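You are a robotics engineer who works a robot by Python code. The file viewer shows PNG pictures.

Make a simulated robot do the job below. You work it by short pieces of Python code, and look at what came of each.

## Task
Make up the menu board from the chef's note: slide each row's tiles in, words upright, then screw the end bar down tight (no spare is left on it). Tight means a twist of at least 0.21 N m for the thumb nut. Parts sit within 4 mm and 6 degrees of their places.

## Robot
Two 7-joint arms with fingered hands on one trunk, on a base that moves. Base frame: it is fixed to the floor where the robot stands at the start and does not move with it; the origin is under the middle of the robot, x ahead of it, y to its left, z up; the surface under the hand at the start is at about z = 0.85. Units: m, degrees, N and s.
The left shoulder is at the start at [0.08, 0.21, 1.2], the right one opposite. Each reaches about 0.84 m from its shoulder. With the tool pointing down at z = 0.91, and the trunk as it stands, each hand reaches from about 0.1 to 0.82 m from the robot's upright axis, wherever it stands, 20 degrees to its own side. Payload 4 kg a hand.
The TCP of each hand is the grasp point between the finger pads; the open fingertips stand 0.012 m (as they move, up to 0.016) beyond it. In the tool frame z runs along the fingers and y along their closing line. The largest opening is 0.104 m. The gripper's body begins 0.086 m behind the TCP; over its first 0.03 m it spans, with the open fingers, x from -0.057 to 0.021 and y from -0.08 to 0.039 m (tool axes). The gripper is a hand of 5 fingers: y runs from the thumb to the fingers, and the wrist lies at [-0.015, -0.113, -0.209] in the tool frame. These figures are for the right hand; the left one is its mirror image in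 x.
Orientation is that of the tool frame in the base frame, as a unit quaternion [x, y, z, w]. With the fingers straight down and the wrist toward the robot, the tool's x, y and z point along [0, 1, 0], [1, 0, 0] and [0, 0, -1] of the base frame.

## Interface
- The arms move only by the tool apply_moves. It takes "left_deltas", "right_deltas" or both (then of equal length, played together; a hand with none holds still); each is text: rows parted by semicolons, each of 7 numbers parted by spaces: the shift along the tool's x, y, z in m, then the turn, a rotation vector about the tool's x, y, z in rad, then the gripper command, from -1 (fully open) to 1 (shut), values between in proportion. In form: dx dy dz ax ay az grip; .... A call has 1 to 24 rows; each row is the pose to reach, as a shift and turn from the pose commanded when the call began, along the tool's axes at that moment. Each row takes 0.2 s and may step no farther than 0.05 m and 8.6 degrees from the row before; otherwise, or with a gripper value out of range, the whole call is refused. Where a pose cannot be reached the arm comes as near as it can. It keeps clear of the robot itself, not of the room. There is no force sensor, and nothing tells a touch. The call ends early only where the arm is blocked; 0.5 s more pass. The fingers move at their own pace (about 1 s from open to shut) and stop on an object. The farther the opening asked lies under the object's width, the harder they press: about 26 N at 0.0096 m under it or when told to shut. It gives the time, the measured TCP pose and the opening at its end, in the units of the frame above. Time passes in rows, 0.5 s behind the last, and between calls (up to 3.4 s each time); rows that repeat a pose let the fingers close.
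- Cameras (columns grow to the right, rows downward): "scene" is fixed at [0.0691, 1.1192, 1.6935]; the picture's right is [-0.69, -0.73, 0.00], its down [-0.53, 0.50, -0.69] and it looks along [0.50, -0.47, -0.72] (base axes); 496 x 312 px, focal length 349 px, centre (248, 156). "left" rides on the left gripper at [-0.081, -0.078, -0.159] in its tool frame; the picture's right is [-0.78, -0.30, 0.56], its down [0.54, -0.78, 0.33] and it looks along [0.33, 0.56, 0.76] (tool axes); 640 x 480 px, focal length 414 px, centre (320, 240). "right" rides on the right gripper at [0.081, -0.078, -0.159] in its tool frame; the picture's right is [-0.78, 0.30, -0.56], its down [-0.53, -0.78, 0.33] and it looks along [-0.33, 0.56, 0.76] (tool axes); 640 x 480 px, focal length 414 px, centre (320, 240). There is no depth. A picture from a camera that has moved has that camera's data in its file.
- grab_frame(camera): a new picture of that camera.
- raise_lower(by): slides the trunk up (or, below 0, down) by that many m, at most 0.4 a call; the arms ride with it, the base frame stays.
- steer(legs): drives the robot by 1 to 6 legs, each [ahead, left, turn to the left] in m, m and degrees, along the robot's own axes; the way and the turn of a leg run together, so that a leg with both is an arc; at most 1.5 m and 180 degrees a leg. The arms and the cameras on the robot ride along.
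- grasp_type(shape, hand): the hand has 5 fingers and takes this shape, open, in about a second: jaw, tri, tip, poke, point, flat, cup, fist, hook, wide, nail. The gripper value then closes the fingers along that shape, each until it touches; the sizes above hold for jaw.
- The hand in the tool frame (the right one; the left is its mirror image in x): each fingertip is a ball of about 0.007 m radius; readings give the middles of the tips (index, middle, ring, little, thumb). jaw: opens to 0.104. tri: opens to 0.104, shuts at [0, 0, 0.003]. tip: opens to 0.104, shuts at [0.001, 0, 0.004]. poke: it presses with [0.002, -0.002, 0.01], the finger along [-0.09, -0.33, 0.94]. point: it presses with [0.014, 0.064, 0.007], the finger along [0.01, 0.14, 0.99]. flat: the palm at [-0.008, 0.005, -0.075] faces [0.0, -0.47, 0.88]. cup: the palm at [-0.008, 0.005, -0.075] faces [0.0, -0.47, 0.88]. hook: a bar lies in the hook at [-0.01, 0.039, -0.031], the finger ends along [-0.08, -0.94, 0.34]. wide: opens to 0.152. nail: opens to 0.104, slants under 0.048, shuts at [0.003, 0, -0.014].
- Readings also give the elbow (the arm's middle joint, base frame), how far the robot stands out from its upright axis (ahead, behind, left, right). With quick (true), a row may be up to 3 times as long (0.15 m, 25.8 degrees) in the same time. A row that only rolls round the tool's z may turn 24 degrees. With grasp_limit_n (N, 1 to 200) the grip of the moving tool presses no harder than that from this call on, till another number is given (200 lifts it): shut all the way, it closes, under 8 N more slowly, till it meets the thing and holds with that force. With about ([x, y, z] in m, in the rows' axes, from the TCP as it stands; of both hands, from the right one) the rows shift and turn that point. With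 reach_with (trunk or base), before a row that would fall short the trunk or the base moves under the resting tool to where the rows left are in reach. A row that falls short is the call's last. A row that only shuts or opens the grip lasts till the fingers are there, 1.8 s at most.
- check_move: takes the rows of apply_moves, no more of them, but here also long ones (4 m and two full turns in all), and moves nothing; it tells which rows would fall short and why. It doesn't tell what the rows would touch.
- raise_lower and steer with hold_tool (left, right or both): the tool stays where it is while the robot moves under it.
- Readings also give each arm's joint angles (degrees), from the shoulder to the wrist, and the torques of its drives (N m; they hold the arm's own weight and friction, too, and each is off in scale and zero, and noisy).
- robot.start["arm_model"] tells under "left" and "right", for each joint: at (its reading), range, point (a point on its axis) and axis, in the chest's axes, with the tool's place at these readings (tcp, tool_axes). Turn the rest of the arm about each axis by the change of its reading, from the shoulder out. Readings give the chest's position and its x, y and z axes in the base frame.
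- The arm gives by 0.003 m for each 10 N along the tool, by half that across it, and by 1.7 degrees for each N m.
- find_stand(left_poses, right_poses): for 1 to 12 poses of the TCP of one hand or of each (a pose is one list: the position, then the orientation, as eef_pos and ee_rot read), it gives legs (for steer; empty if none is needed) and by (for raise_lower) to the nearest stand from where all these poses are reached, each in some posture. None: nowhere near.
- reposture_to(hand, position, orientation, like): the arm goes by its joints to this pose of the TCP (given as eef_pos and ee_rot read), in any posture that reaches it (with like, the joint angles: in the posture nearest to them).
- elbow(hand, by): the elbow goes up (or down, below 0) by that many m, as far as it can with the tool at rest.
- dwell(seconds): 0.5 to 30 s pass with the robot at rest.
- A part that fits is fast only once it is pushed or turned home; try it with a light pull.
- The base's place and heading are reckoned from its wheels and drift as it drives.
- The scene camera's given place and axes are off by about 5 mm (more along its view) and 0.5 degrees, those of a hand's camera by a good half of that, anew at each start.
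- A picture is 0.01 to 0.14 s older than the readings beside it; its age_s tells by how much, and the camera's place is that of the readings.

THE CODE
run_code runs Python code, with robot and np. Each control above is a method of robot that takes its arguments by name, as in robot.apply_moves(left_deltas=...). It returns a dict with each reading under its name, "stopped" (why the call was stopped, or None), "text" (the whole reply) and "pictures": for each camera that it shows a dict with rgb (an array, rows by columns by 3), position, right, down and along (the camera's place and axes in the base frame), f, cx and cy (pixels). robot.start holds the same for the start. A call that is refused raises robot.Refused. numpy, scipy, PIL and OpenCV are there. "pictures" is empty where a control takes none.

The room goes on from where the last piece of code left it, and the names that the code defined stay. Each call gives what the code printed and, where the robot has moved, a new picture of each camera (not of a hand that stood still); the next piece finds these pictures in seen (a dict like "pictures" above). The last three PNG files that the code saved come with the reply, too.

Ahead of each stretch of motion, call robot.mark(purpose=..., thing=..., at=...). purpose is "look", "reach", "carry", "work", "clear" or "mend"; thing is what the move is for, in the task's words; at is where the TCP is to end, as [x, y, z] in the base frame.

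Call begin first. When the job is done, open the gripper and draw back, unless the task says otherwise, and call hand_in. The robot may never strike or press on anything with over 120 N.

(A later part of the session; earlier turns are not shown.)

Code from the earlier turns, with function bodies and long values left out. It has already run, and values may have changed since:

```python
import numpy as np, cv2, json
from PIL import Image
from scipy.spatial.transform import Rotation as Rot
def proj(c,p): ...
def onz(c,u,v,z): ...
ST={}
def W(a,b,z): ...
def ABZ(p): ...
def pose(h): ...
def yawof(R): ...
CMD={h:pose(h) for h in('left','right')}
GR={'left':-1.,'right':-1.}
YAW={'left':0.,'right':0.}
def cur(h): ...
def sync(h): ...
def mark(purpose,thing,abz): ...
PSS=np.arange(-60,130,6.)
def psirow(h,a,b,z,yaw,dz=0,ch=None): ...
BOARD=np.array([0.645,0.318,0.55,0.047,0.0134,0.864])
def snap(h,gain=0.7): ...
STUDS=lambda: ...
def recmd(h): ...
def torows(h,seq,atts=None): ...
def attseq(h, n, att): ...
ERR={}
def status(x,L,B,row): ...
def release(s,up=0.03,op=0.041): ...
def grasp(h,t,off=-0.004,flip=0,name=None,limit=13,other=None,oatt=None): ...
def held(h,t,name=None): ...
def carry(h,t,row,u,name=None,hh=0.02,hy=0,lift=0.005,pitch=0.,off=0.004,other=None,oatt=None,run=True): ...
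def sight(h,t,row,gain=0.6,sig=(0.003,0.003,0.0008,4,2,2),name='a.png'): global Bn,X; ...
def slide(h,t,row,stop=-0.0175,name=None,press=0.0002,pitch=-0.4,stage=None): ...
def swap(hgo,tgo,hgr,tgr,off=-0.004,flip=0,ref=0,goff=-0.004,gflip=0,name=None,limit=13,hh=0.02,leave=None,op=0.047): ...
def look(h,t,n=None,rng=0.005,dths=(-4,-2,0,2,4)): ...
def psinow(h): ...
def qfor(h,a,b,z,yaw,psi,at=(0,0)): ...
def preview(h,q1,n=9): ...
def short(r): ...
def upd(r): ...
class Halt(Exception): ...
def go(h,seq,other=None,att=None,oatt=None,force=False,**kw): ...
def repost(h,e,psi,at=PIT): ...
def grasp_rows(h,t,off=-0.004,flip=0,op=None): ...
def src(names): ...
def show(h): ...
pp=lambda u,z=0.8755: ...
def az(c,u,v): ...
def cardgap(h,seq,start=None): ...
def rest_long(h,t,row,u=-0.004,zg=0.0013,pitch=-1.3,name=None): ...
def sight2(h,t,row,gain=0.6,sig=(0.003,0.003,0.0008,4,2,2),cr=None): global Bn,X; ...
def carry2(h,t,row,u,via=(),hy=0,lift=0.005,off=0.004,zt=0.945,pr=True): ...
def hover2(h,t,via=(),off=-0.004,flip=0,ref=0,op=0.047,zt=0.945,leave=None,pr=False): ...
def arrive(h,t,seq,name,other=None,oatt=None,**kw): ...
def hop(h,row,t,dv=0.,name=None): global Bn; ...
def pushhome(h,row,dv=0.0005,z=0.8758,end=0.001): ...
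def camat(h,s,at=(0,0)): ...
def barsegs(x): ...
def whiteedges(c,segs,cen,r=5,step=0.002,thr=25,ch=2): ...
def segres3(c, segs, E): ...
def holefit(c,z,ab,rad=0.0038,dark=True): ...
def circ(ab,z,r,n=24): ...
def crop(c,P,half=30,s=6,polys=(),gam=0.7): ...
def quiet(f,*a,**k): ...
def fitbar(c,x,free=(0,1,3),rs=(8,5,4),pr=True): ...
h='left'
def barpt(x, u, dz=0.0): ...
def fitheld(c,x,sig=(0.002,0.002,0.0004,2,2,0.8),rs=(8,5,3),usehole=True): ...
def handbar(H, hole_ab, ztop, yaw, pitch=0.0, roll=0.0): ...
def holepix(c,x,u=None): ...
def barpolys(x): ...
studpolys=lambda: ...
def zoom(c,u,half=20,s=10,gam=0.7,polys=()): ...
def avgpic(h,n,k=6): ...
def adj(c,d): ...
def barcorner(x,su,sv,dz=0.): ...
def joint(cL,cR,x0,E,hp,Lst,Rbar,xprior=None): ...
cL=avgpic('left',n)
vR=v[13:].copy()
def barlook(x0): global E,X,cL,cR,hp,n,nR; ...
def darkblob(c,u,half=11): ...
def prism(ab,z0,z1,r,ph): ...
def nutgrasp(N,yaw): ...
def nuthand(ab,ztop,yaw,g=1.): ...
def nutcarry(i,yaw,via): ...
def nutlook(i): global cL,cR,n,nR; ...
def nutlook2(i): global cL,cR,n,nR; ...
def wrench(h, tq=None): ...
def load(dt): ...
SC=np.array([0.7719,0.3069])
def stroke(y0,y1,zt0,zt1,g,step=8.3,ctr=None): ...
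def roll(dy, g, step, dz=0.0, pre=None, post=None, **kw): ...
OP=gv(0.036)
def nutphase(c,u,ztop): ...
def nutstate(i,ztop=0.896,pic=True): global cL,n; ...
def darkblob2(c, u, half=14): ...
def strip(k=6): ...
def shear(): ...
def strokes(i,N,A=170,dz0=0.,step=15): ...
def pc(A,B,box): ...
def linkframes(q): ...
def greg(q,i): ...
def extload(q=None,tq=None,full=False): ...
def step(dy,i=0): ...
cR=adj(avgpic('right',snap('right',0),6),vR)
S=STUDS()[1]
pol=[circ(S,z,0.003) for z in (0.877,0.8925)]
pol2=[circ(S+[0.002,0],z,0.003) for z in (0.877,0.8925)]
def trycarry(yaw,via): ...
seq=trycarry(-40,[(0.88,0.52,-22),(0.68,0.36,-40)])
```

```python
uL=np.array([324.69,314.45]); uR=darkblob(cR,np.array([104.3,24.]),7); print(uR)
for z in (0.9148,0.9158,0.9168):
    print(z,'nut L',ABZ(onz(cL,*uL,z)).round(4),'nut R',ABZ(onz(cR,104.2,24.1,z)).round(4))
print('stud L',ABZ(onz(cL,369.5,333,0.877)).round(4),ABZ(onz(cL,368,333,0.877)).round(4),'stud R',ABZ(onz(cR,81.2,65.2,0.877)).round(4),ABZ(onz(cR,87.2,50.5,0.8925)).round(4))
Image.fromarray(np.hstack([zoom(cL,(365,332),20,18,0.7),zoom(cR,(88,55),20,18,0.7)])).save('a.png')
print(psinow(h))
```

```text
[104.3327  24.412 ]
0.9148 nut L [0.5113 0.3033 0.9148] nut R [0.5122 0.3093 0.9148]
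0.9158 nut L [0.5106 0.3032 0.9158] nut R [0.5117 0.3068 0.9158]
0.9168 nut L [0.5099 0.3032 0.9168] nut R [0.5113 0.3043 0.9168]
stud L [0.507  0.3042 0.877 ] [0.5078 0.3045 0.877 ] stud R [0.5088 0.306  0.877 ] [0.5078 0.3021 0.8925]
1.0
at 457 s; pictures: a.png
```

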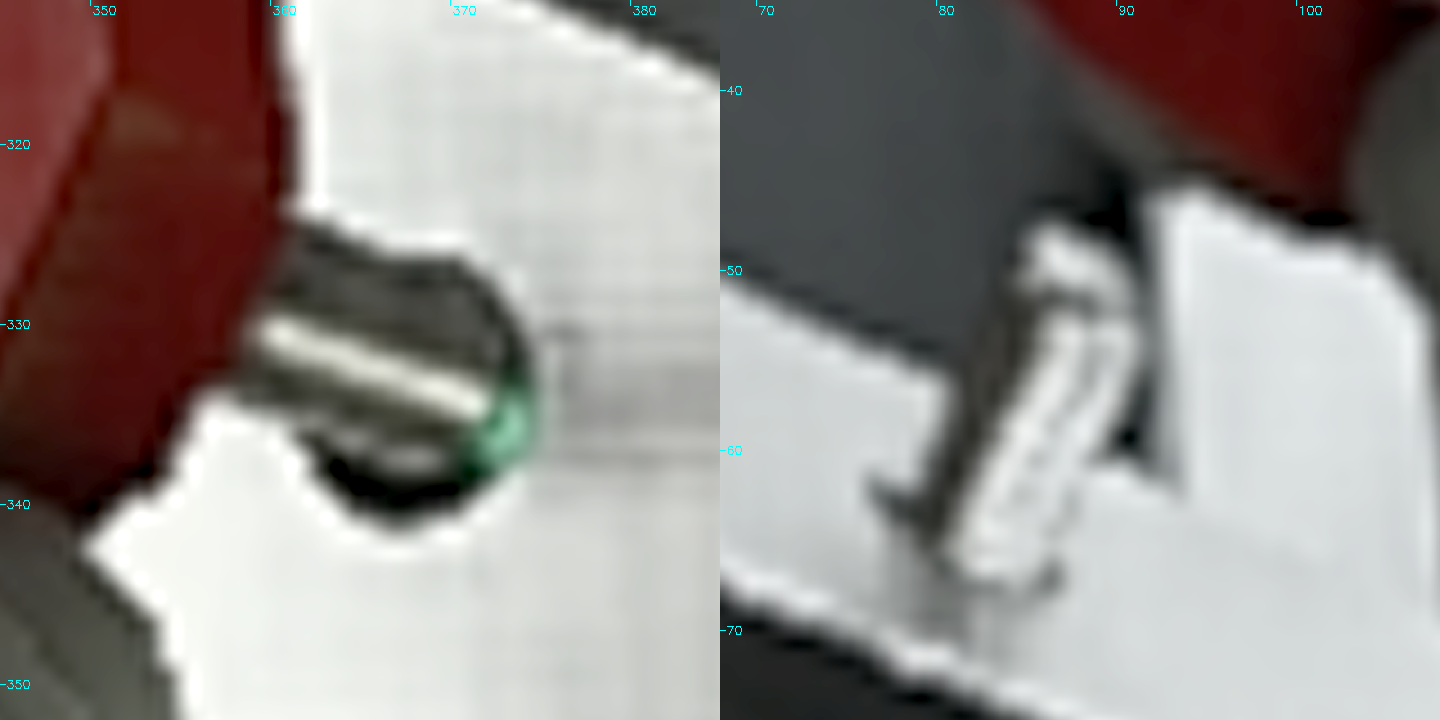

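```python
p,R=cL['tool']; HN=R.T@(onz(cL,*uL,0.9158)-p); print(HN)
BOARD[0]-=0.0012; BOARD[1]+=0.0005; print(STUDS())
s=cur(h); e=s+[-0.0029,0.0006,-0.0065,0,0]
mark('carry','thumb nut',e); go(h,[s+[-0.0026,0.0005,-0.003,0,0],e]); u=nutlook(1)
print('nut L',ABZ(onz(cL,*u,ABZ(cL['tool'][0]+cL['tool'][1]@HN)[2])).round(4))
```

```text
[-0.0019 -0.0001 -0.0004]
[array([0.7723, 0.306 ]), array([0.5079, 0.304 ])]
left t 457.4 [0.5076 0.3058 0.9092] yaw -39.9 open [0.0198]
   err mm [-1.4  0.6  0.3] yaw 0.01 tq [0.47, 4.35, 0.91, 2.71, -0.61, 0.82, -0.13] elbow [0.48 0.63 0.95]
   fused-cmd [-0.9  0.5  0. ] rot [0.19 0.14 0.03]
nut top [0.5073 0.3041 0.9093] stud [0.5079 0.304 ] hole px [325.5475 314.3454] pred [324.69 314.45] stud px [358.3475 326.1555] [342.5319 320.5154]
nut L [0.5069 0.3039 0.9093]
at 457 s; pictures: scene, left, a.png
```

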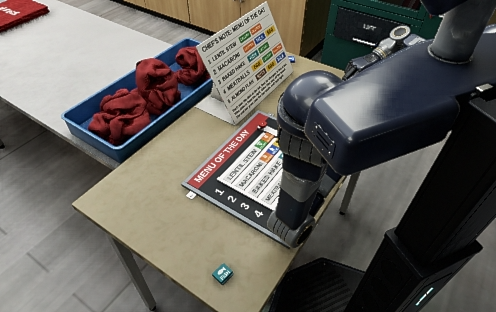

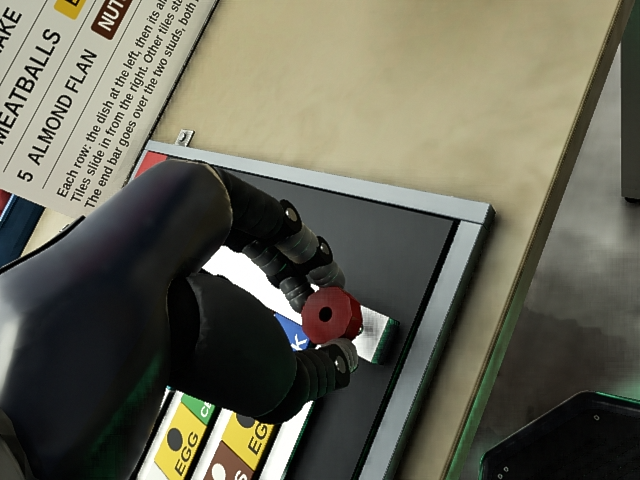

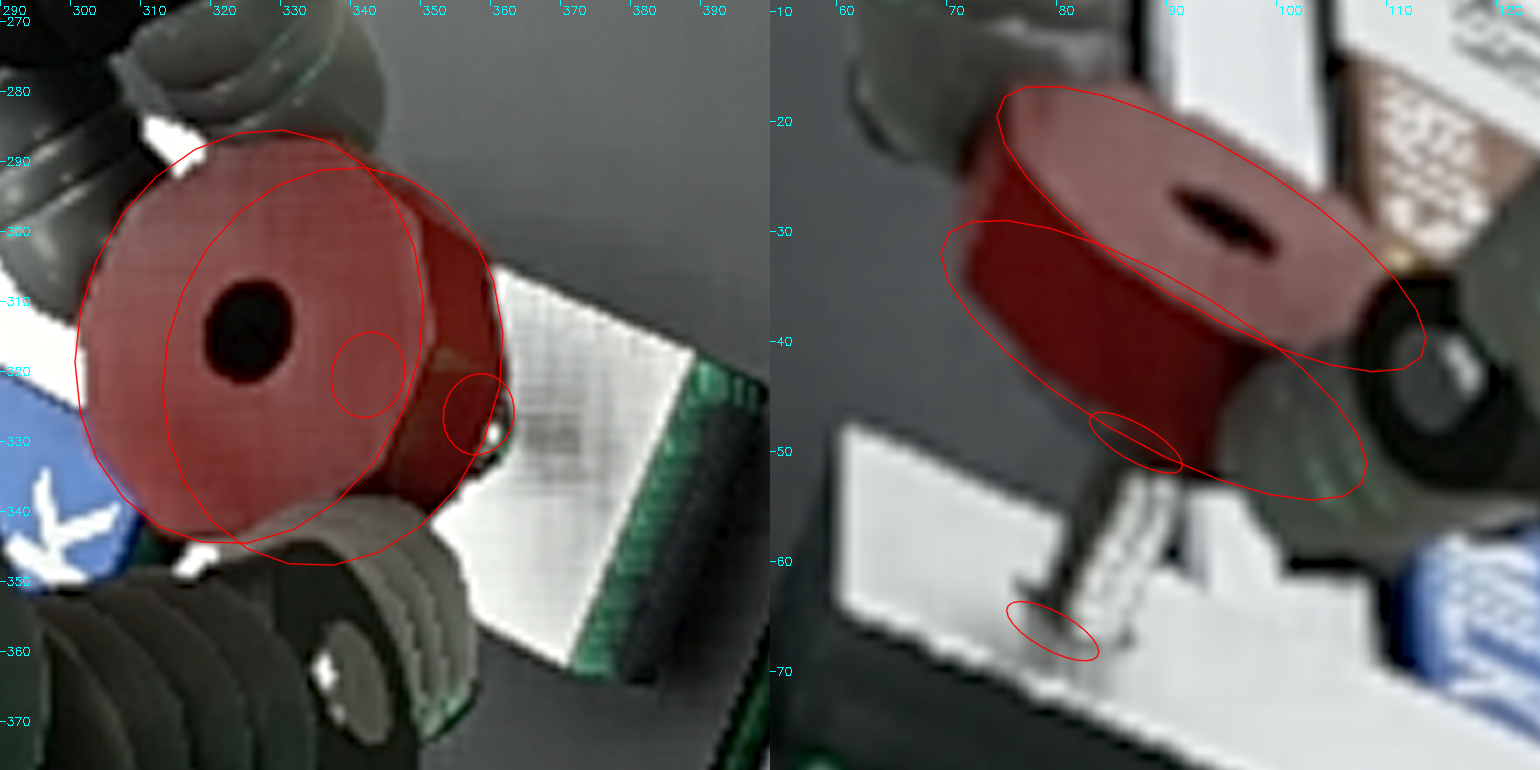

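```python
s=cur(h); e=s+[0.0007,0.0001,-0.006,0,0]
mark('carry','thumb nut',e); go(h,[s+[0.0007,0.0001,-0.001,0,0],s+[0.0007,0.0001,-0.0035,0,0],e]); u=nutlook2(1)
print(extload(full=True),shear())
```

```text
left t 458.3 [0.5084 0.3056 0.9029] yaw -39.9 open [0.0194]
   err mm [-0.9 -0.  -0. ] yaw -0.00 tq [-0.2, 4.61, 0.16, 2.71, -0.73, 0.74, -0.03] elbow [0.48 0.64 0.95]
nut top [0.5075 0.304  0.903 ] stud [0.5079 0.304 ] hole px [324.9294 314.5356] pred [324.69 314.45]
(array([ 0.6,  0.7, -0.9]), np.float64(-0.033), np.float64(0.081), array([-0.36,  0.56, -0.31,  0.21, -0.04,  0.19,  0.07])) 0.3
at 458 s; pictures: scene, left, a.png
```

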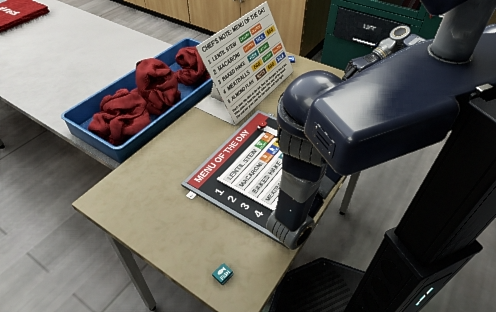

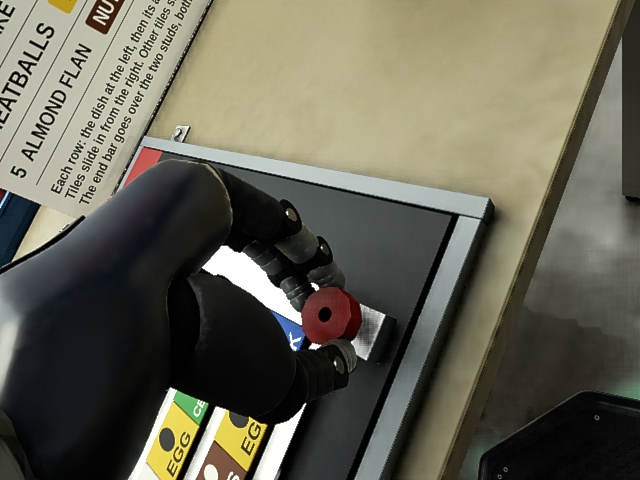

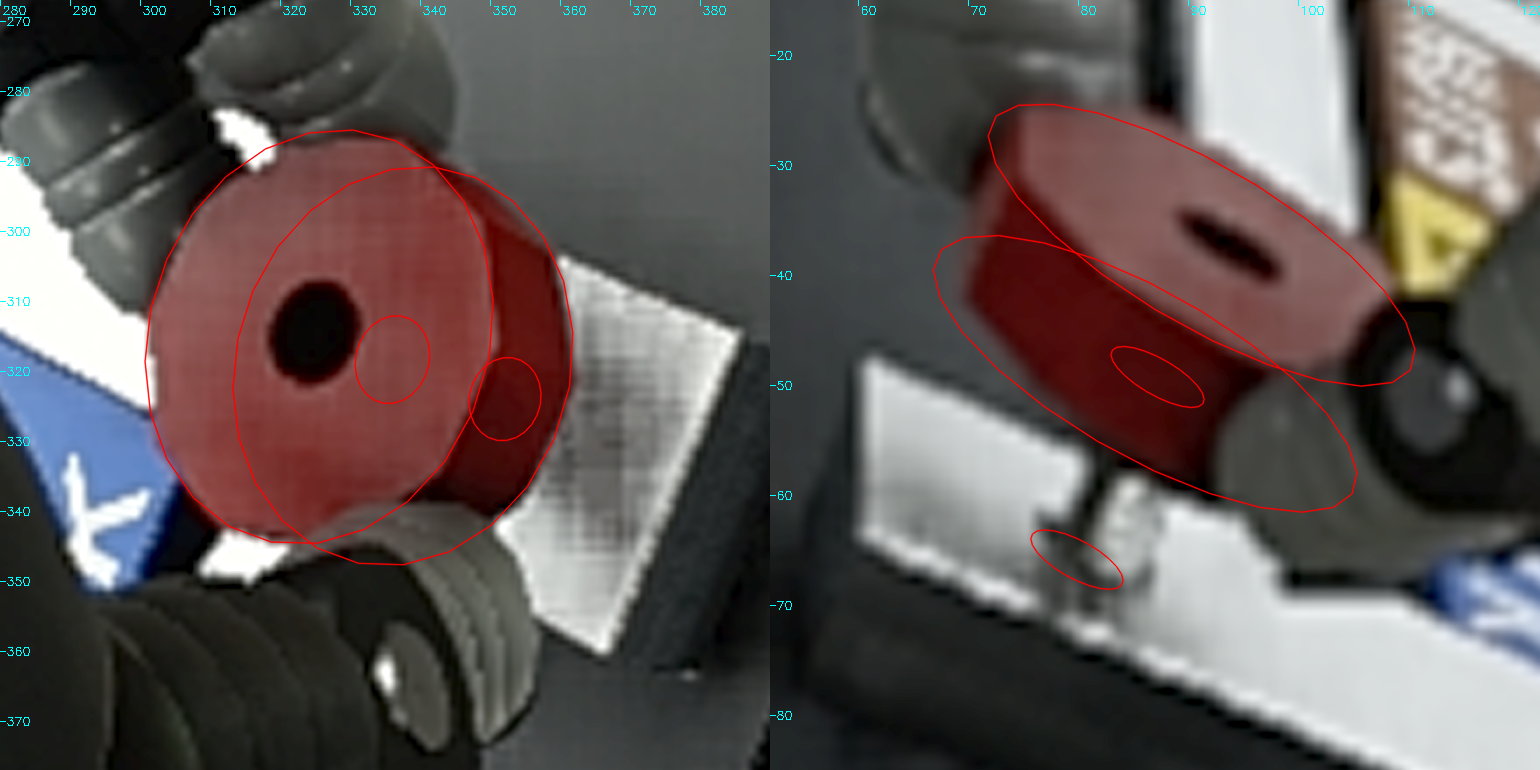

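```python
s=cur(h); e=s.copy(); e[2]=0.895
mark('carry','thumb nut',e); go(h,[s+[0,0,-0.0035,0,0],e+[0,0,0.001,0,0],e]); u=nutlook2(1)
print(extload(full=True),shear(),np.array(ST['left_fingertips'])[[0,1,4]])
SC=ABZ(CMD[h][0]+CMD[h][1]@HN)[:2]; print('SC',SC,psinow(h))
for y in (-40,-70,-100,-130,-160,-175,-190,-200): print(y,psirow(h,*nuthand(SC,0.895,y)[:4]))
```

```text
left t 459.1 [0.51   0.3044 0.8961] yaw -39.9 open [0.0195]
   err mm [ 0.7 -1.2  1.1] yaw -0.00 tq [-0.45, 4.17, -0.13, 2.19, -0.42, 0.68, -0.05] elbow [0.48 0.64 0.95]
nut top [0.5087 0.3033 0.8968] stud [0.5079 0.304 ] hole px [324.3989 315.2772] pred [324.69 314.45]
(array([1.3, 1.1, 0.9]), np.float64(0.002), np.float64(0.081), array([-0.61,  0.2 , -0.59, -0.34,  0.29,  0.14,  0.04])) -0.9 [[-0.0086  0.0151  0.0041]
 [ 0.0082  0.0147  0.003 ]
 [ 0.0007 -0.0187  0.0033]]
SC [0.508  0.3042] 1.0
-40 ..........|6554333333|334556787643
-70 ..........|.288888888|888888776543
-100 ..........|.999999999|999999876543
-130 2222222334|5678999999|999999998654
-160 ..........|0123567999|999999999765
-175 ..........|..01245689|999999999864
-190 ..........|....012456|899999999874
-200 ..........|.....01235|679999999875
at 459 s; pictures: scene, left, a.png
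```

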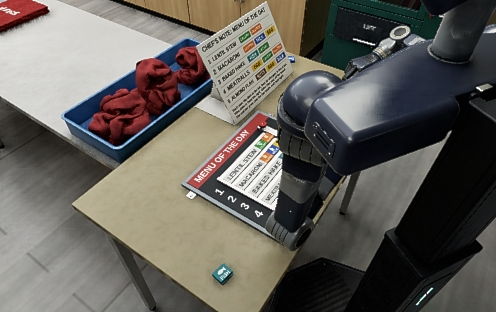

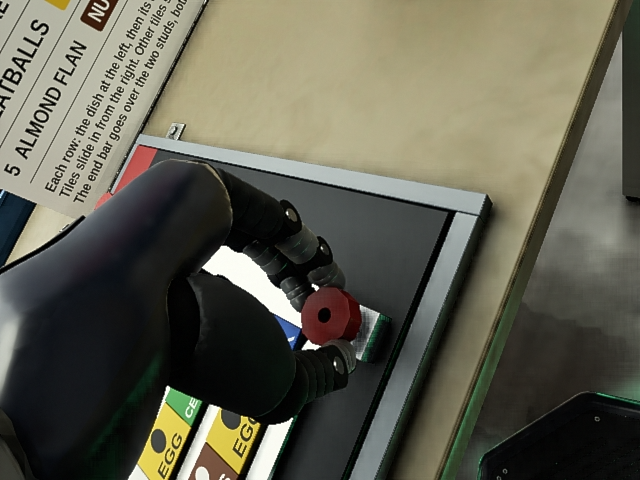

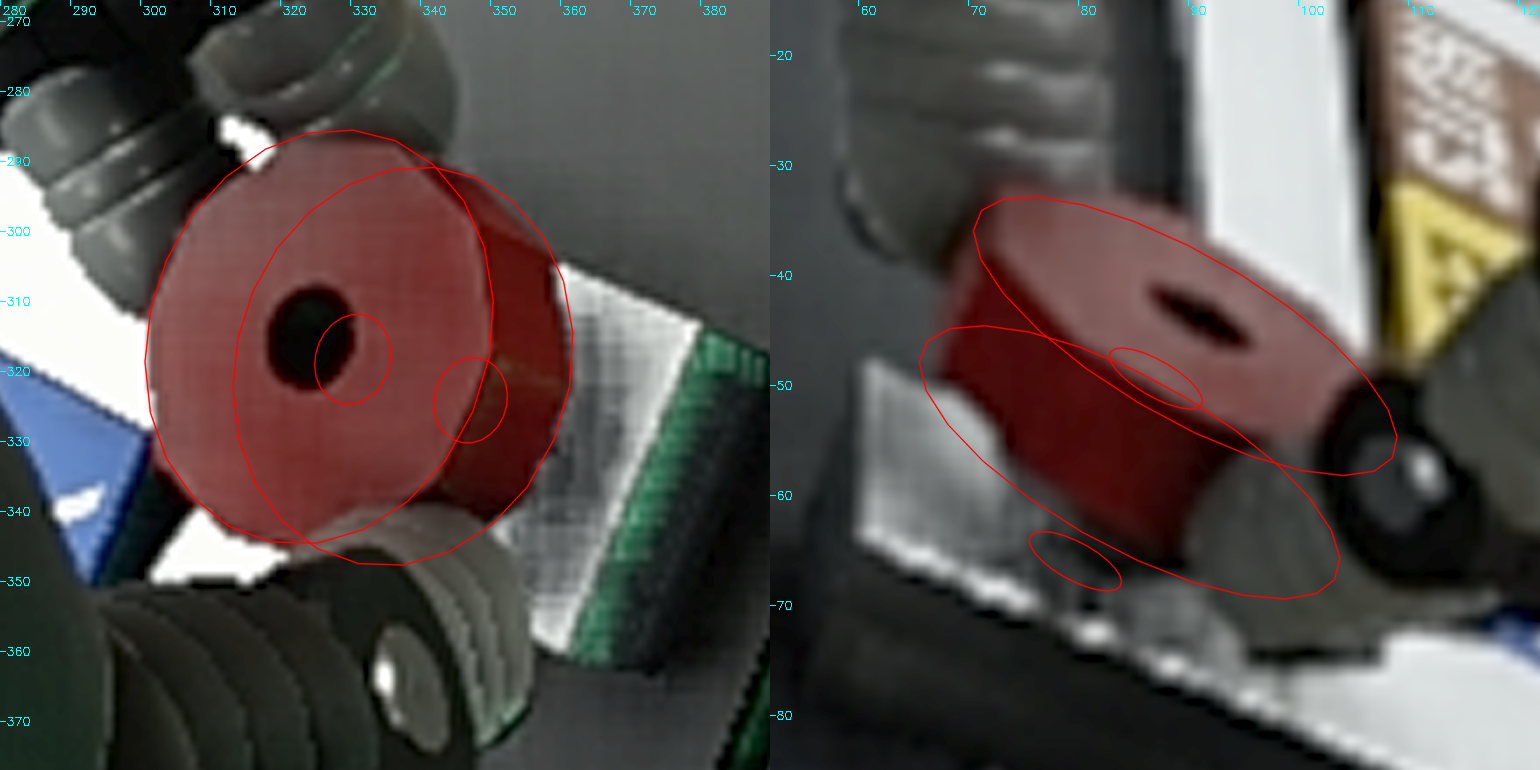

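```python
ph0=nutstate(1)
mark('work','thumb nut',nuthand(SC,0.8945,-190)); roll(-150,1,12,dz=-0.001); ph1=nutstate(1); print(extload(full=True),shear(),psinow(h)); u=nutlook2(1)
```

```text
hole px [324.4 315.2] phase 18.5 (in hand 22.3) R 13.9
left t 462.3 [0.507  0.302  0.8944] yaw 170.0 open [0.0202]
   err [-0.6 -0.4  0.4] yaw -0.09 tq [0.5, 9.31, 2.54, 1.47, 0.37, 0.42, -0.17] q [-8.8, 31.2, -40.2, 86.4, 60.5, -115.2, -90.8]
   hole px [325.6 314.4] phase 12.0 (in hand 22.0) R 13.9
(array([-0.5,  2.1,  3. ]), np.float64(-0.027), np.float64(0.078), array([ 0.35,  0.26, -0.42, -0.36, -0.45,  0.59, -0.07])) -0.2 22.0
nut top [0.5082 0.3034 0.8948] stud [0.5079 0.304 ] hole px [325.6394 314.3299] pred [324.69 314.45]
at 462 s; pictures: scene, left, a.png
```

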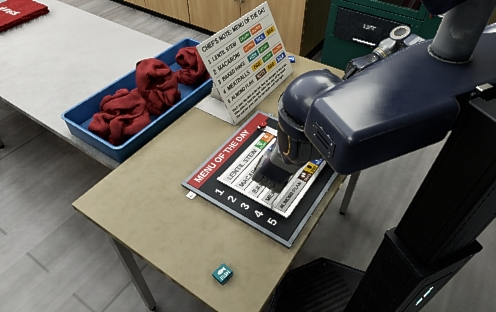

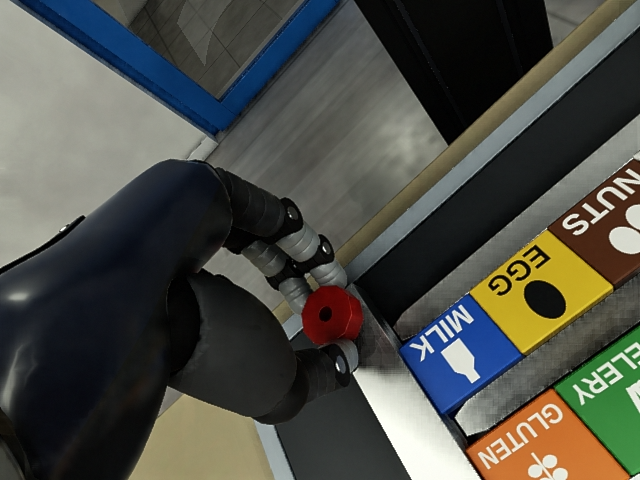

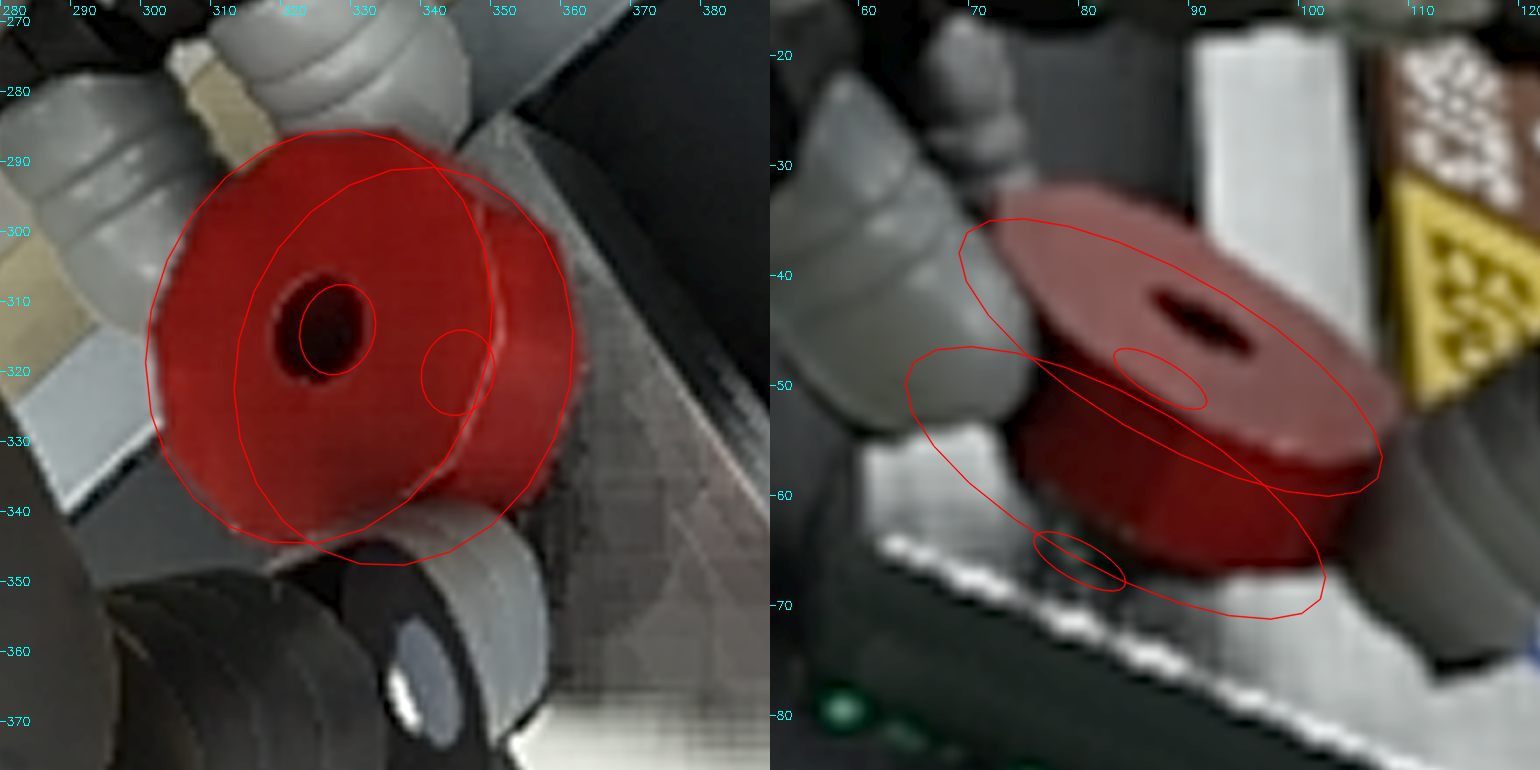

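```python
p,R=cL['tool']
HNn=R.T@(onz(cL,318.4,315,ABZ(p)[2]+0.0045)-p); HNo=R.T@(onz(cL,325.6,314.4,0.897)-p); print(HNn,HNo,HN)
def roll2(dy,g,step,dz=0.,pre=None,post=None,sh=(0,0),**kw):
    n_=int(np.ceil(abs(dy)/step)); w=np.array([0.5]+[1]*(n_-1)+[0.5]); t=np.cumsum(w)/w.sum(); rows=[]
    if pre is not None: rows.append([0,0,0,0,0,0,pre])
    rows+=[[sh[0]*k,sh[1]*k,-dz*k,0,0,-np.radians(dy*k),g] for k in t]
    if post is not None: rows.append(rows[-1][:6]+[post])
    txt=';'.join(' '.join('%.5f'%x for x in r_) for r_ in rows); ab=[float(HN[0]),float(HN[1]),0.]
    ck=robot.check_move(left_deltas=txt)
    if 'every row is in reach' not in ck['text']: print(ck['text'][:400]); raise Halt('check')
    r=upd(robot.apply_moves(left_deltas=txt,about=ab,**kw)); p,R=CMD[h]; c0=p+R@np.array(ab); R2=R@Rot.from_rotvec([0,0,-np.radians(dy)]).as_matrix()
    CMD[h]=(c0+R@np.array([sh[0],sh[1],-dz])-R2@np.array(ab),R2); YAW[h]+=dy; GR[h]=rows[-1][6]
    if r.get('stopped') or short(r): sync(h); show(h); raise Halt('early')
    show(h); ERR[h]=(ABZ(pose(h)[0])-ABZ(CMD[h][0]))*1000; print('   err',ERR[h].round(1),'yaw %.2f'%((yawof(pose(h)[1])-YAW[h]+180)%360-180),'tq',ST['left_joint torques'],'q',ST['left_joint angles'])
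print(YAW[h], ABZ(CMD[h][0]), ABZ(CMD[h][0]+CMD[h][1]@HN), ABZ(onz(cL,325.6,314.4,0.897)))
```

```text
[-0.0009 -0.0008 -0.0045] [-0.0035 -0.0015 -0.0026] [-0.0019 -0.0001 -0.0004]
-189.88129968417252 [0.5075 0.3024 0.894 ] [0.508  0.3042 0.8944] [0.5098 0.3047 0.897 ]
at 462 s; pictures: none, as the robot has not moved
```

```python
HN=np.array([0.0,-0.0002,-0.0045]); SC=np.array([0.5087,0.3042])
p,R=CMD[h]; d=R.T@(W(*SC,0)-(p+R@HN)); sh=d[:2]; print(sh)
mark('work','thumb nut',nuthand(SC,0.897,-190))
roll2(155,OP,22,dz=-0.0015,pre=OP,sh=sh); ph0=nutstate(1); print(psinow(h))
roll(-155,1,14,dz=-0.0004,pre=1); ph1=nutstate(1); print(extload(full=True),shear(),psinow(h),np.array(ST['left_fingertips'])[[0,1,4]].tolist()); strip(3)
TURN=150+155
```

```text
[-0.002  -0.0006]
left t 465.6 [0.5096 0.3027 0.8938] yaw -34.7 open [0.0366]
   err [ 0.7 -1.4  1.3] yaw 0.15 tq [0.52, 3.05, 0.68, 2.2, -0.84, 0.7, -0.14] q [-13.8, 3.6, -58.7, 114.7, -32.2, -99.7, 59.3]
   hole px [318.4 319.7] phase 14.5 (in hand 13.2) R 13.7
4.0
left t 469.5 [0.5059 0.305  0.8921] yaw 170.2 open [0.0177]
   err [-2.6  0.7 -0. ] yaw 0.07 tq [0.92, 10.68, 4.78, 1.61, -0.03, 0.5, -0.33] q [-2.7, 33.8, -50.0, 86.2, 66.0, -111.2, -88.9]
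   hole px [319.5 317.5] phase 7.5 (in hand 17.3) R 13.9
(array([-3.9,  4. ,  0.4]), np.float64(0.078), np.float64(0.078), array([ 0.77,  1.78,  1.22, -0.2 , -0.89,  0.6 , -0.24])) 1.1 28.0 [[-0.0087, 0.0137, 0.0047], [0.0087, 0.0136, 0.0026], [-0.0011, -0.021, 0.0032]]
at 469 s; pictures: scene, left, a.png
```

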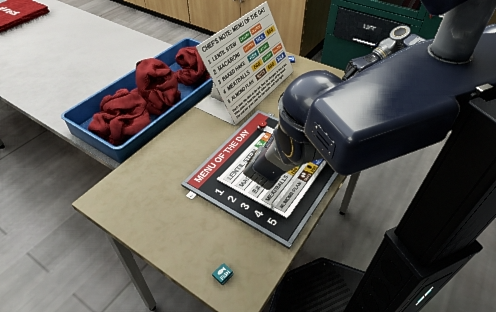

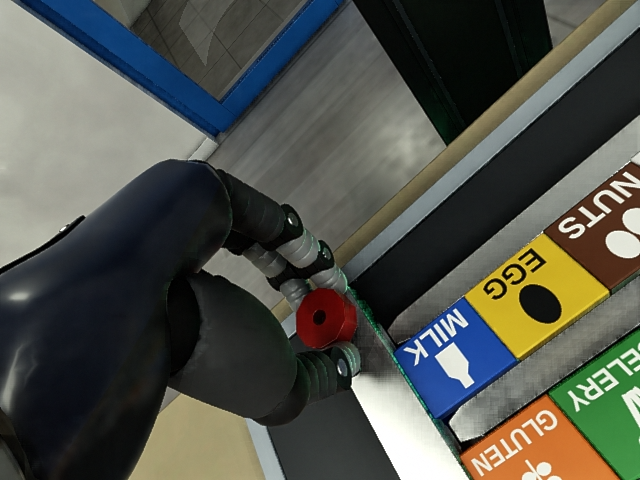

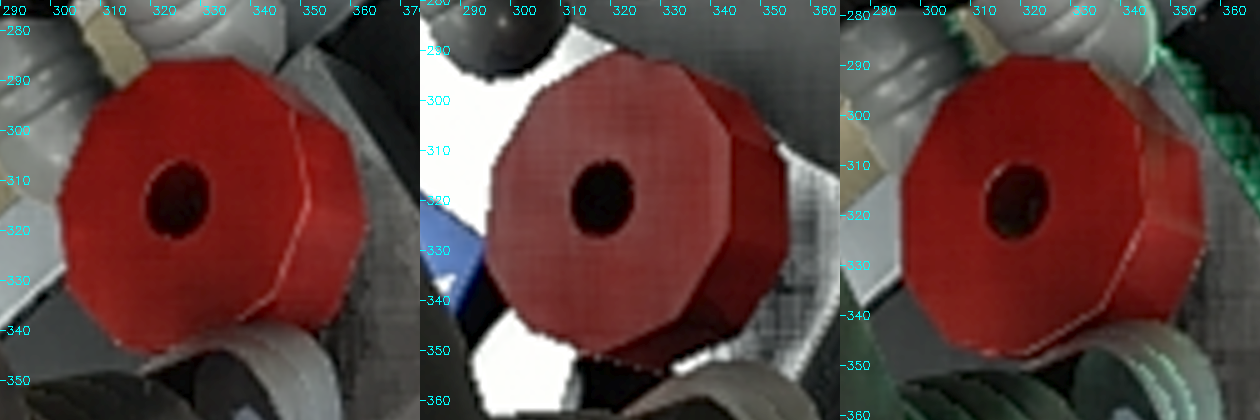

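```python
def strokes2(i,N,A=155,step=15,sh=(0,0),dz0=0.):
    global TURN
    for k in range(N):
        quiet(roll2,A,OP,22,pre=OP,dz=dz0 if k==0 else 0,sh=sh if k==0 else (0,0)); ph0=quiet(nutstate,i)
        quiet(roll,-A,1,step,dz=-0.00043,pre=1); F,T,_=extload(); ph1=nutstate(i); TURN+=A
        slip=(ph1[1]-ph0[1]+18)%36-18; print('t',ST['time'],'turn',TURN,'err',ERR[h].round(1),'load',F,T,'shear',shear(),'slip %.1f'%slip,'open',ST['left_opening'],'psi',psinow(h))
        if abs(T)>0.2 or abs(shear())>2.8 or abs(slip)>11: print('resistance'); break
HN=np.array([0.0,-0.0012,-0.0045]); p,R=CMD[h]; sh=(R.T@(W(*SC,0)-(p+R@HN)))[:2]; print(sh)
mark('work','thumb nut',nuthand(SC,0.894,-190))
strokes2(1,6,sh=sh); strip(6)
```

```text
[-0.     0.001]
   hole px [320.4 317.2] phase 7.0 (in hand 17.3) R 13.9
t 476.5 turn 460 err [ 0.1 -0.3  0.5] load [ 0.6  6.4 -2.7] -0.102 shear 0.3 slip 10.3 open 0.0197 psi 37.0
   hole px [320.8 319.5] phase 31.0 (in hand 5.4) R 13.9
t 483.6 turn 615 err [-2.6 -0.1  1.4] load [-0.3  5.4 -2.3] 0.058 shear 0.9 slip -1.9 open 0.0163 psi 39.0
   hole px [319.2 317.8] phase 26.0 (in hand 0.3) R 13.9
t 490.6 turn 770 err [-0.7  1.3  0.3] load [-2.2  4.2 -3.3] 0.081 shear 1.3 slip 2.9 open 0.0171 psi 38.0
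   hole px [320.5 316.3] phase 22.5 (in hand 33.0) R 13.9
t 497.6 turn 925 err [-0.8 -0.6  0.3] load [-3.4  1.6 -2.7] 0.058 shear 0.4 slip 7.6 open 0.0176 psi 38.0
   hole px [319.5 319.9] phase 19.5 (in hand 30.1) R 13.9
t 504.8 turn 1080 err [-1.8  1.3  0.3] load [-2.9  3.6 -4.6] 0.0 shear -0.3 slip 8.3 open 0.0176 psi 38.0
   hole px [321.5 317.2] phase 23.0 (in hand 33.5) R 13.9
t 511.9 turn 1235 err [-0.9 -1.5 -0. ] load [-4.6  1.6 -3.8] 0.038 shear 1.9 slip 13.6 open 0.0183 psi 39.0
resistance
at 512 s; pictures: scene, a.png
```

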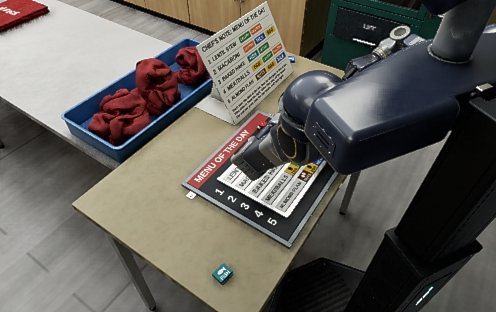

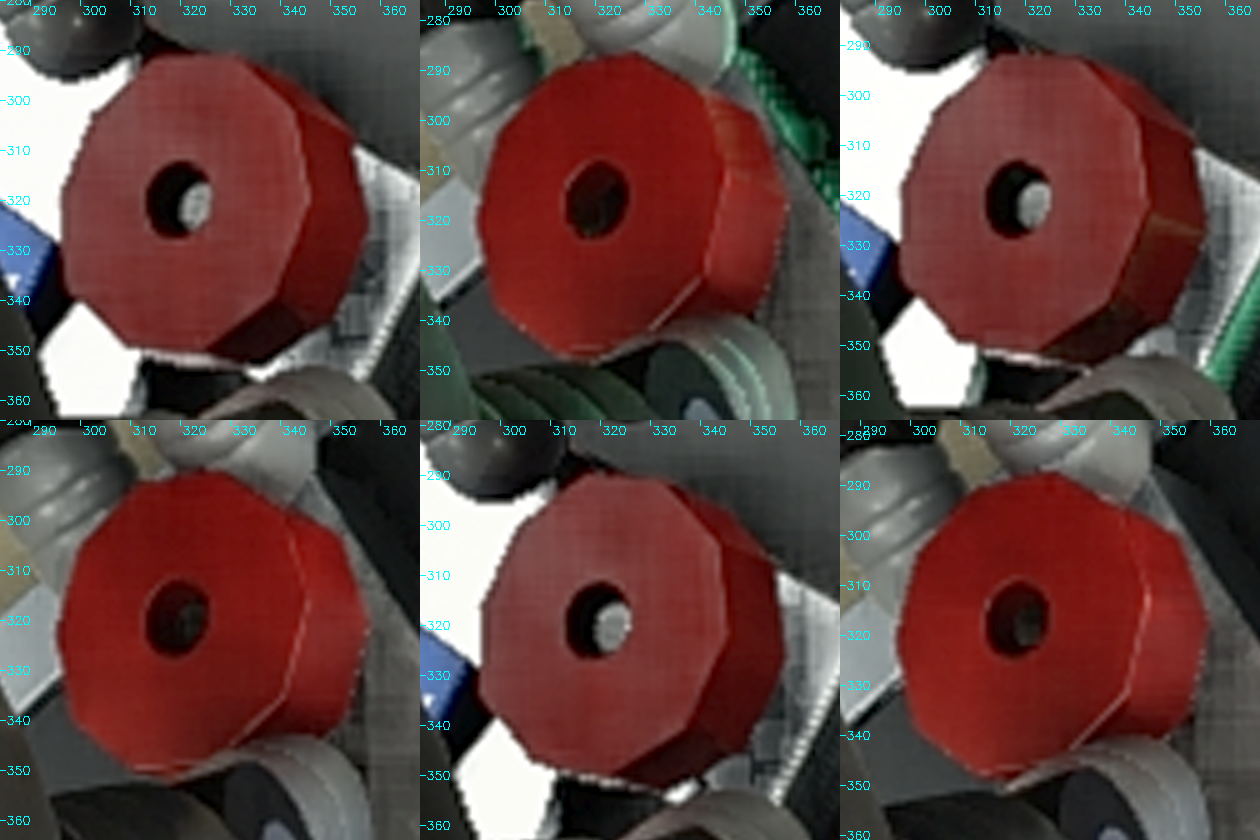

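```python
def tipoff():
    c=cL; p,R=c['tool']; u=darkblob2(c,proj(c,p+R@HN)); im=c['rgb'].astype(float); yy,xx=np.mgrid[:im.shape[0],:im.shape[1]]
    m=((xx-u[0])**2+(yy-u[1])**2<7.5**2); g=np.clip(im[...,1]-90,0,None)*m*(im[...,0]-im[...,1]<30)
    return (np.array([(g*xx).sum(),(g*yy).sum()])/max(g.sum(),1e-6)-u).round(1)
mark('work','thumb nut',nuthand(SC,0.894,-190))
quiet(roll2,155,OP,22,pre=OP); ph0=nutstate(1); print('tip',tipoff(),np.array(ST['left_fingertips'])[[0,1,4]].tolist())
quiet(roll,-155,1,15,dz=-0.00043,pre=1); F,T,_=extload(); ph1=nutstate(1); TURN+=155
print('turn',TURN,'err',ERR[h].round(1),'load',F,T,'shear',shear(),'slip %.1f'%((ph1[1]-ph0[1]+18)%36-18),'z',cur(h))
quiet(roll2,155,OP,22,pre=OP); ph0=nutstate(1); print('tip',tipoff(),np.array(ST['left_fingertips'])[[0,1,4]].tolist()); strip(3)
```

```text
hole px [320.7 320. ] phase 23.0 (in hand 21.7) R 13.7
tip [2.6 0. ] [[-0.009, 0.0252, 0.0041], [0.0095, 0.0246, 0.0044], [0.0002, -0.0261, 0.004]]
   hole px [321.2 317.5] phase 27.0 (in hand 1.1) R 13.9
turn 1390 err [-1.7 -0.5  1.7] load [-2.9 -1.5  0.6] 0.011 shear 0.3 slip 15.4 z [   0.5075    0.3044    0.8891 -189.8813    1.    ]
   hole px [318.4 320.4] phase 27.0 (in hand 26.0) R 13.7
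tip [ 3.2 -0.9] [[-0.009, 0.0237, 0.0042], [0.0085, 0.0251, 0.0034], [0.001, -0.0253, 0.0028]]
at 523 s; pictures: scene, left, a.png
```

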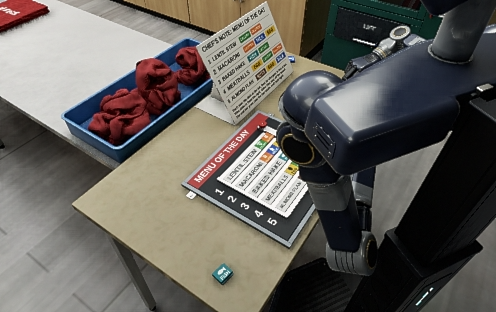

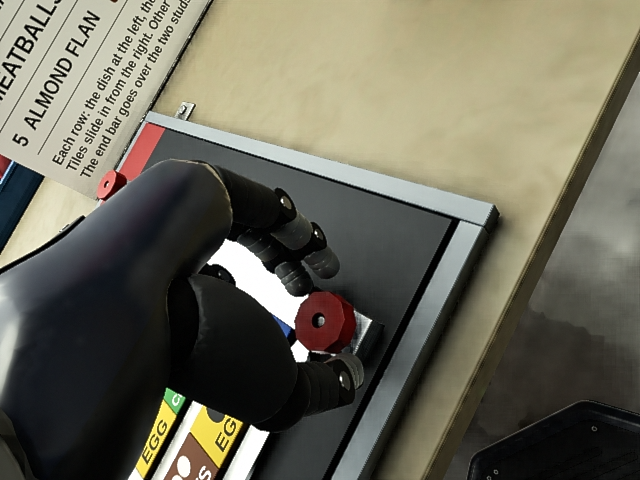

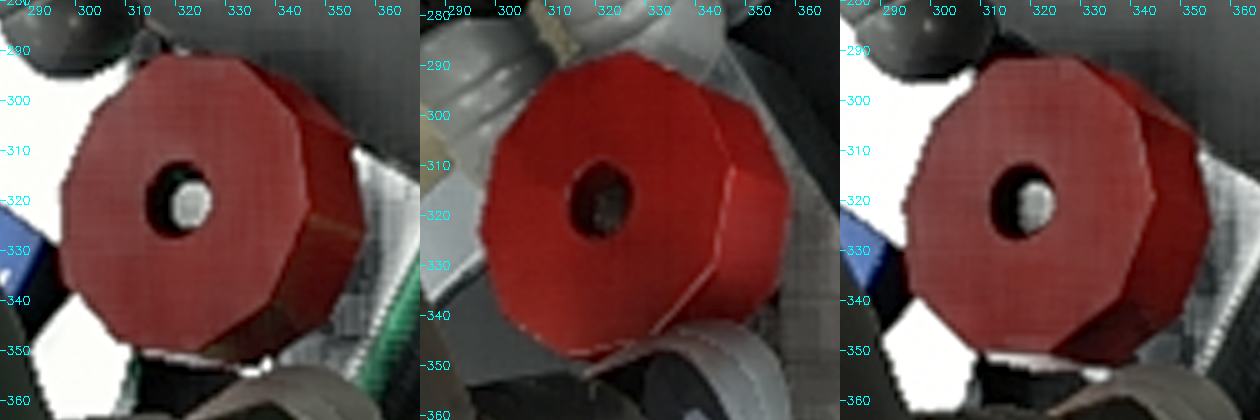

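```python
u=nutlook2(1); print(ABZ(ST['left_elbow']),psinow(h),ST['left_joint angles'],ERR[h],cur(h))
uR=darkblob(cR,np.array([89.5,48.]),7); print(uR)
for z in (0.8925,0.893,0.894,0.895,0.8975): print(z,proj(cR,W(0.5087,0.3042,z)))
Image.fromarray(np.hstack([zoom(cR,(88,55),35,11,0.7),zoom(cR,proj(cR,W(*STUDS()[0],0.886)),35,11,0.7)])).save('b.png')
```

```text
nut top [0.509  0.3037 0.8942] stud [0.5079 0.304 ] hole px [318.0084 320.2538] pred [317.1748 316.7216]
[0.3288 0.6449 0.9925] -34.0 [32.4, -29.2, -83.7, 114.2, -52.2, -77.2, 35.5] [ 0.3113 -0.3559  0.71  ] [  0.5097   0.3035   0.8891 -34.8813   0.3077]
[89.8638 48.1581]
0.8925 [88.1575 49.7959]
0.893 [88.3995 49.2492]
0.894 [88.8846 48.1535]
0.895 [89.3711 47.0546]
0.8975 [90.5934 44.2936]
at 523 s; pictures: a.png, b.png
```

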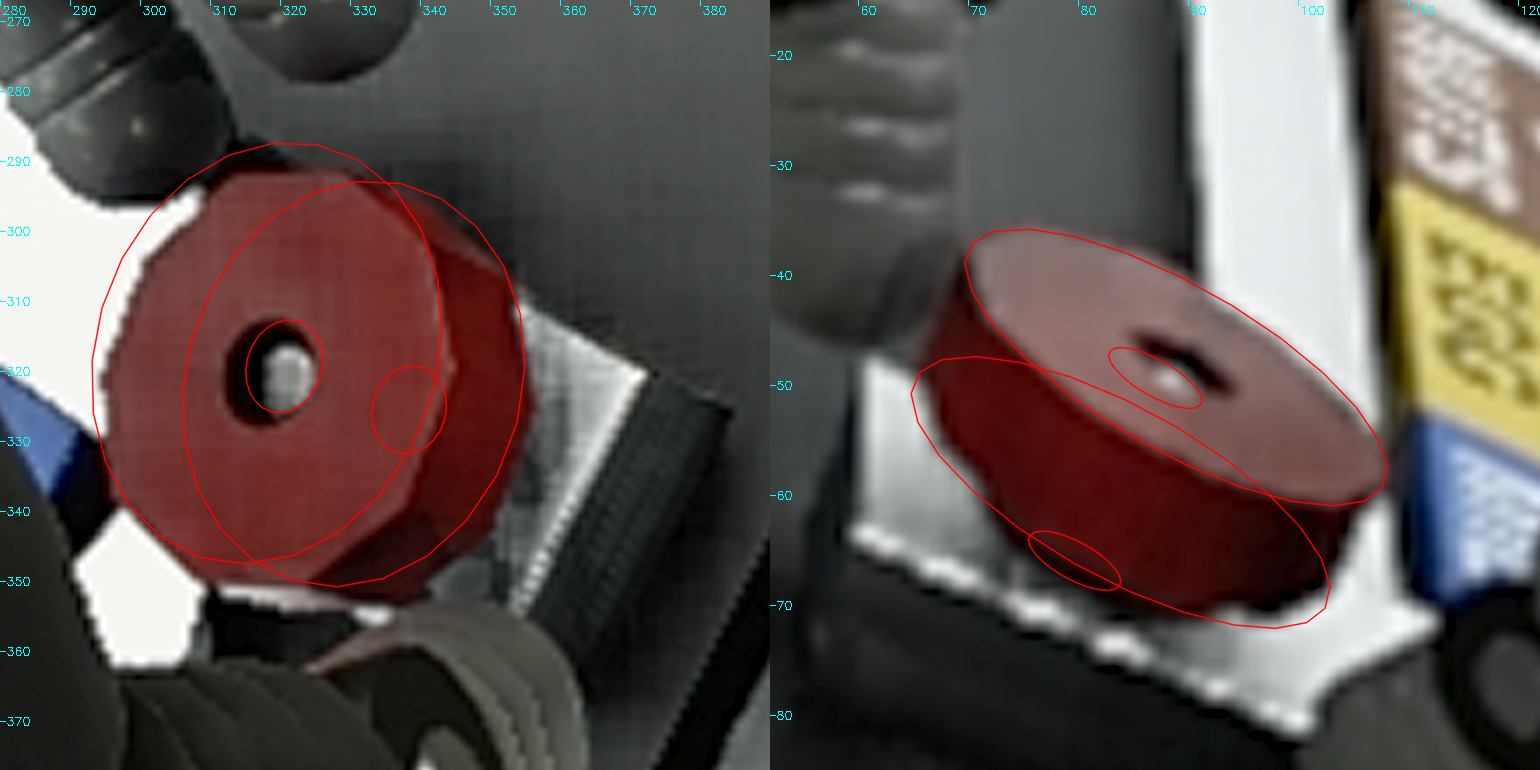

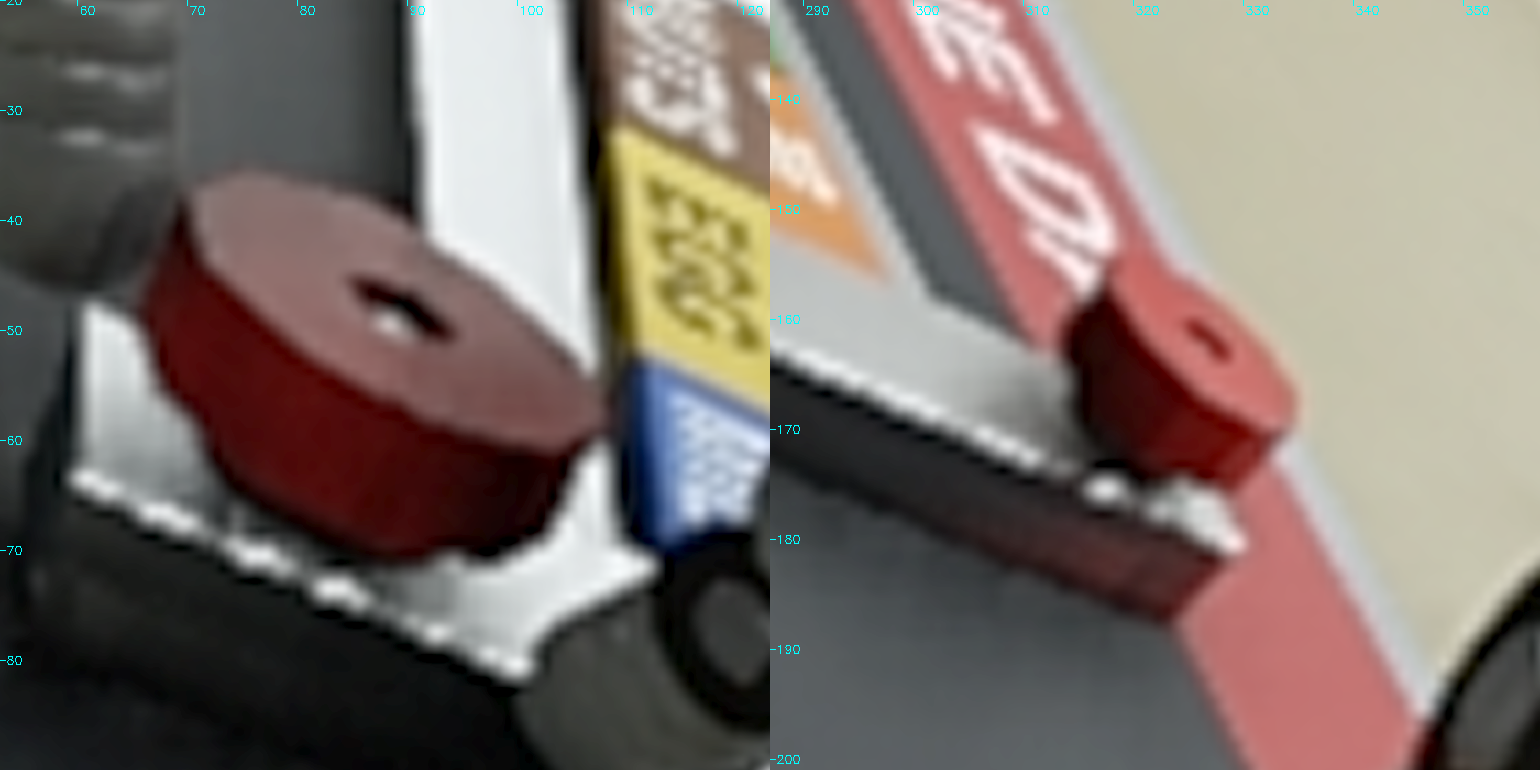

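```python
def st2(dy,pre=None,stp=15):
    global TURN
    quiet(roll,dy,1,stp,dz=dy/360*0.001,pre=pre); ph=quiet(nutstate,1); F,T,_=extload(); TURN-=dy; Tp=np.array(ST['left_fingertips'])[[0,1,4]]*1e3
    lag=(yawof(pose(h)[1])-YAW[h]+180)%360-180
    print('turn',TURN,'yaw %.1f (%.2f)'%(YAW[h],lag),'phase %.1f in hand %.1f'%ph,'load',F,T,'shear',shear(),'tips',Tp.round(1).tolist(),'err',ERR[h].round(1)); return ph,T,shear()
mark('work','thumb nut',nuthand(SC,0.893,-190))
ph,T,sh_=st2(-65,pre=1)
for k in range(3):
    if abs(sh_)>2.8: break
    ph1,T,sh_=st2(-30); sl=(ph1[1]-ph[1]+18)%36-18; ph=ph1
    if abs(sl)>9: break
strip(4)
```

```text
turn 1455 yaw -99.9 (-0.23) phase 5.0 in hand 33.2 load [-2.4  5.   0.5] 0.118 shear 1.8 tips [[-8.9, 12.6, 3.9], [9.5, 14.5, 2.6], [-1.5, -20.7, 2.8]] err [-1.2  0.6 -0. ]
turn 1485 yaw -129.9 (-0.40) phase 11.0 in hand 33.3 load [-2.1  6.4  0.6] 0.058 shear 0.2 tips [[-8.6, 13.4, 4.5], [9.1, 15.7, 2.9], [0.1, -20.0, 3.3]] err [-1.1  0.8  0.7]
turn 1515 yaw -159.9 (-0.42) phase 17.5 in hand 33.8 load [-1.2  9.7  0.8] 0.075 shear 1.5 tips [[-8.6, 13.4, 4.5], [9.1, 15.7, 2.9], [-1.2, -19.9, 1.9]] err [-1.   0.1  1.4]
turn 1545 yaw -189.9 (-0.25) phase 26.0 in hand 0.2 load [0.9 4.3 3. ] 0.248 shear 0.8 tips [[-9.1, 14.8, 4.6], [8.2, 14.4, 3.5], [-1.2, -19.9, 1.9]] err [-0.7 -0.4  1.4]
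at 529 s; pictures: scene, left, a.png
```

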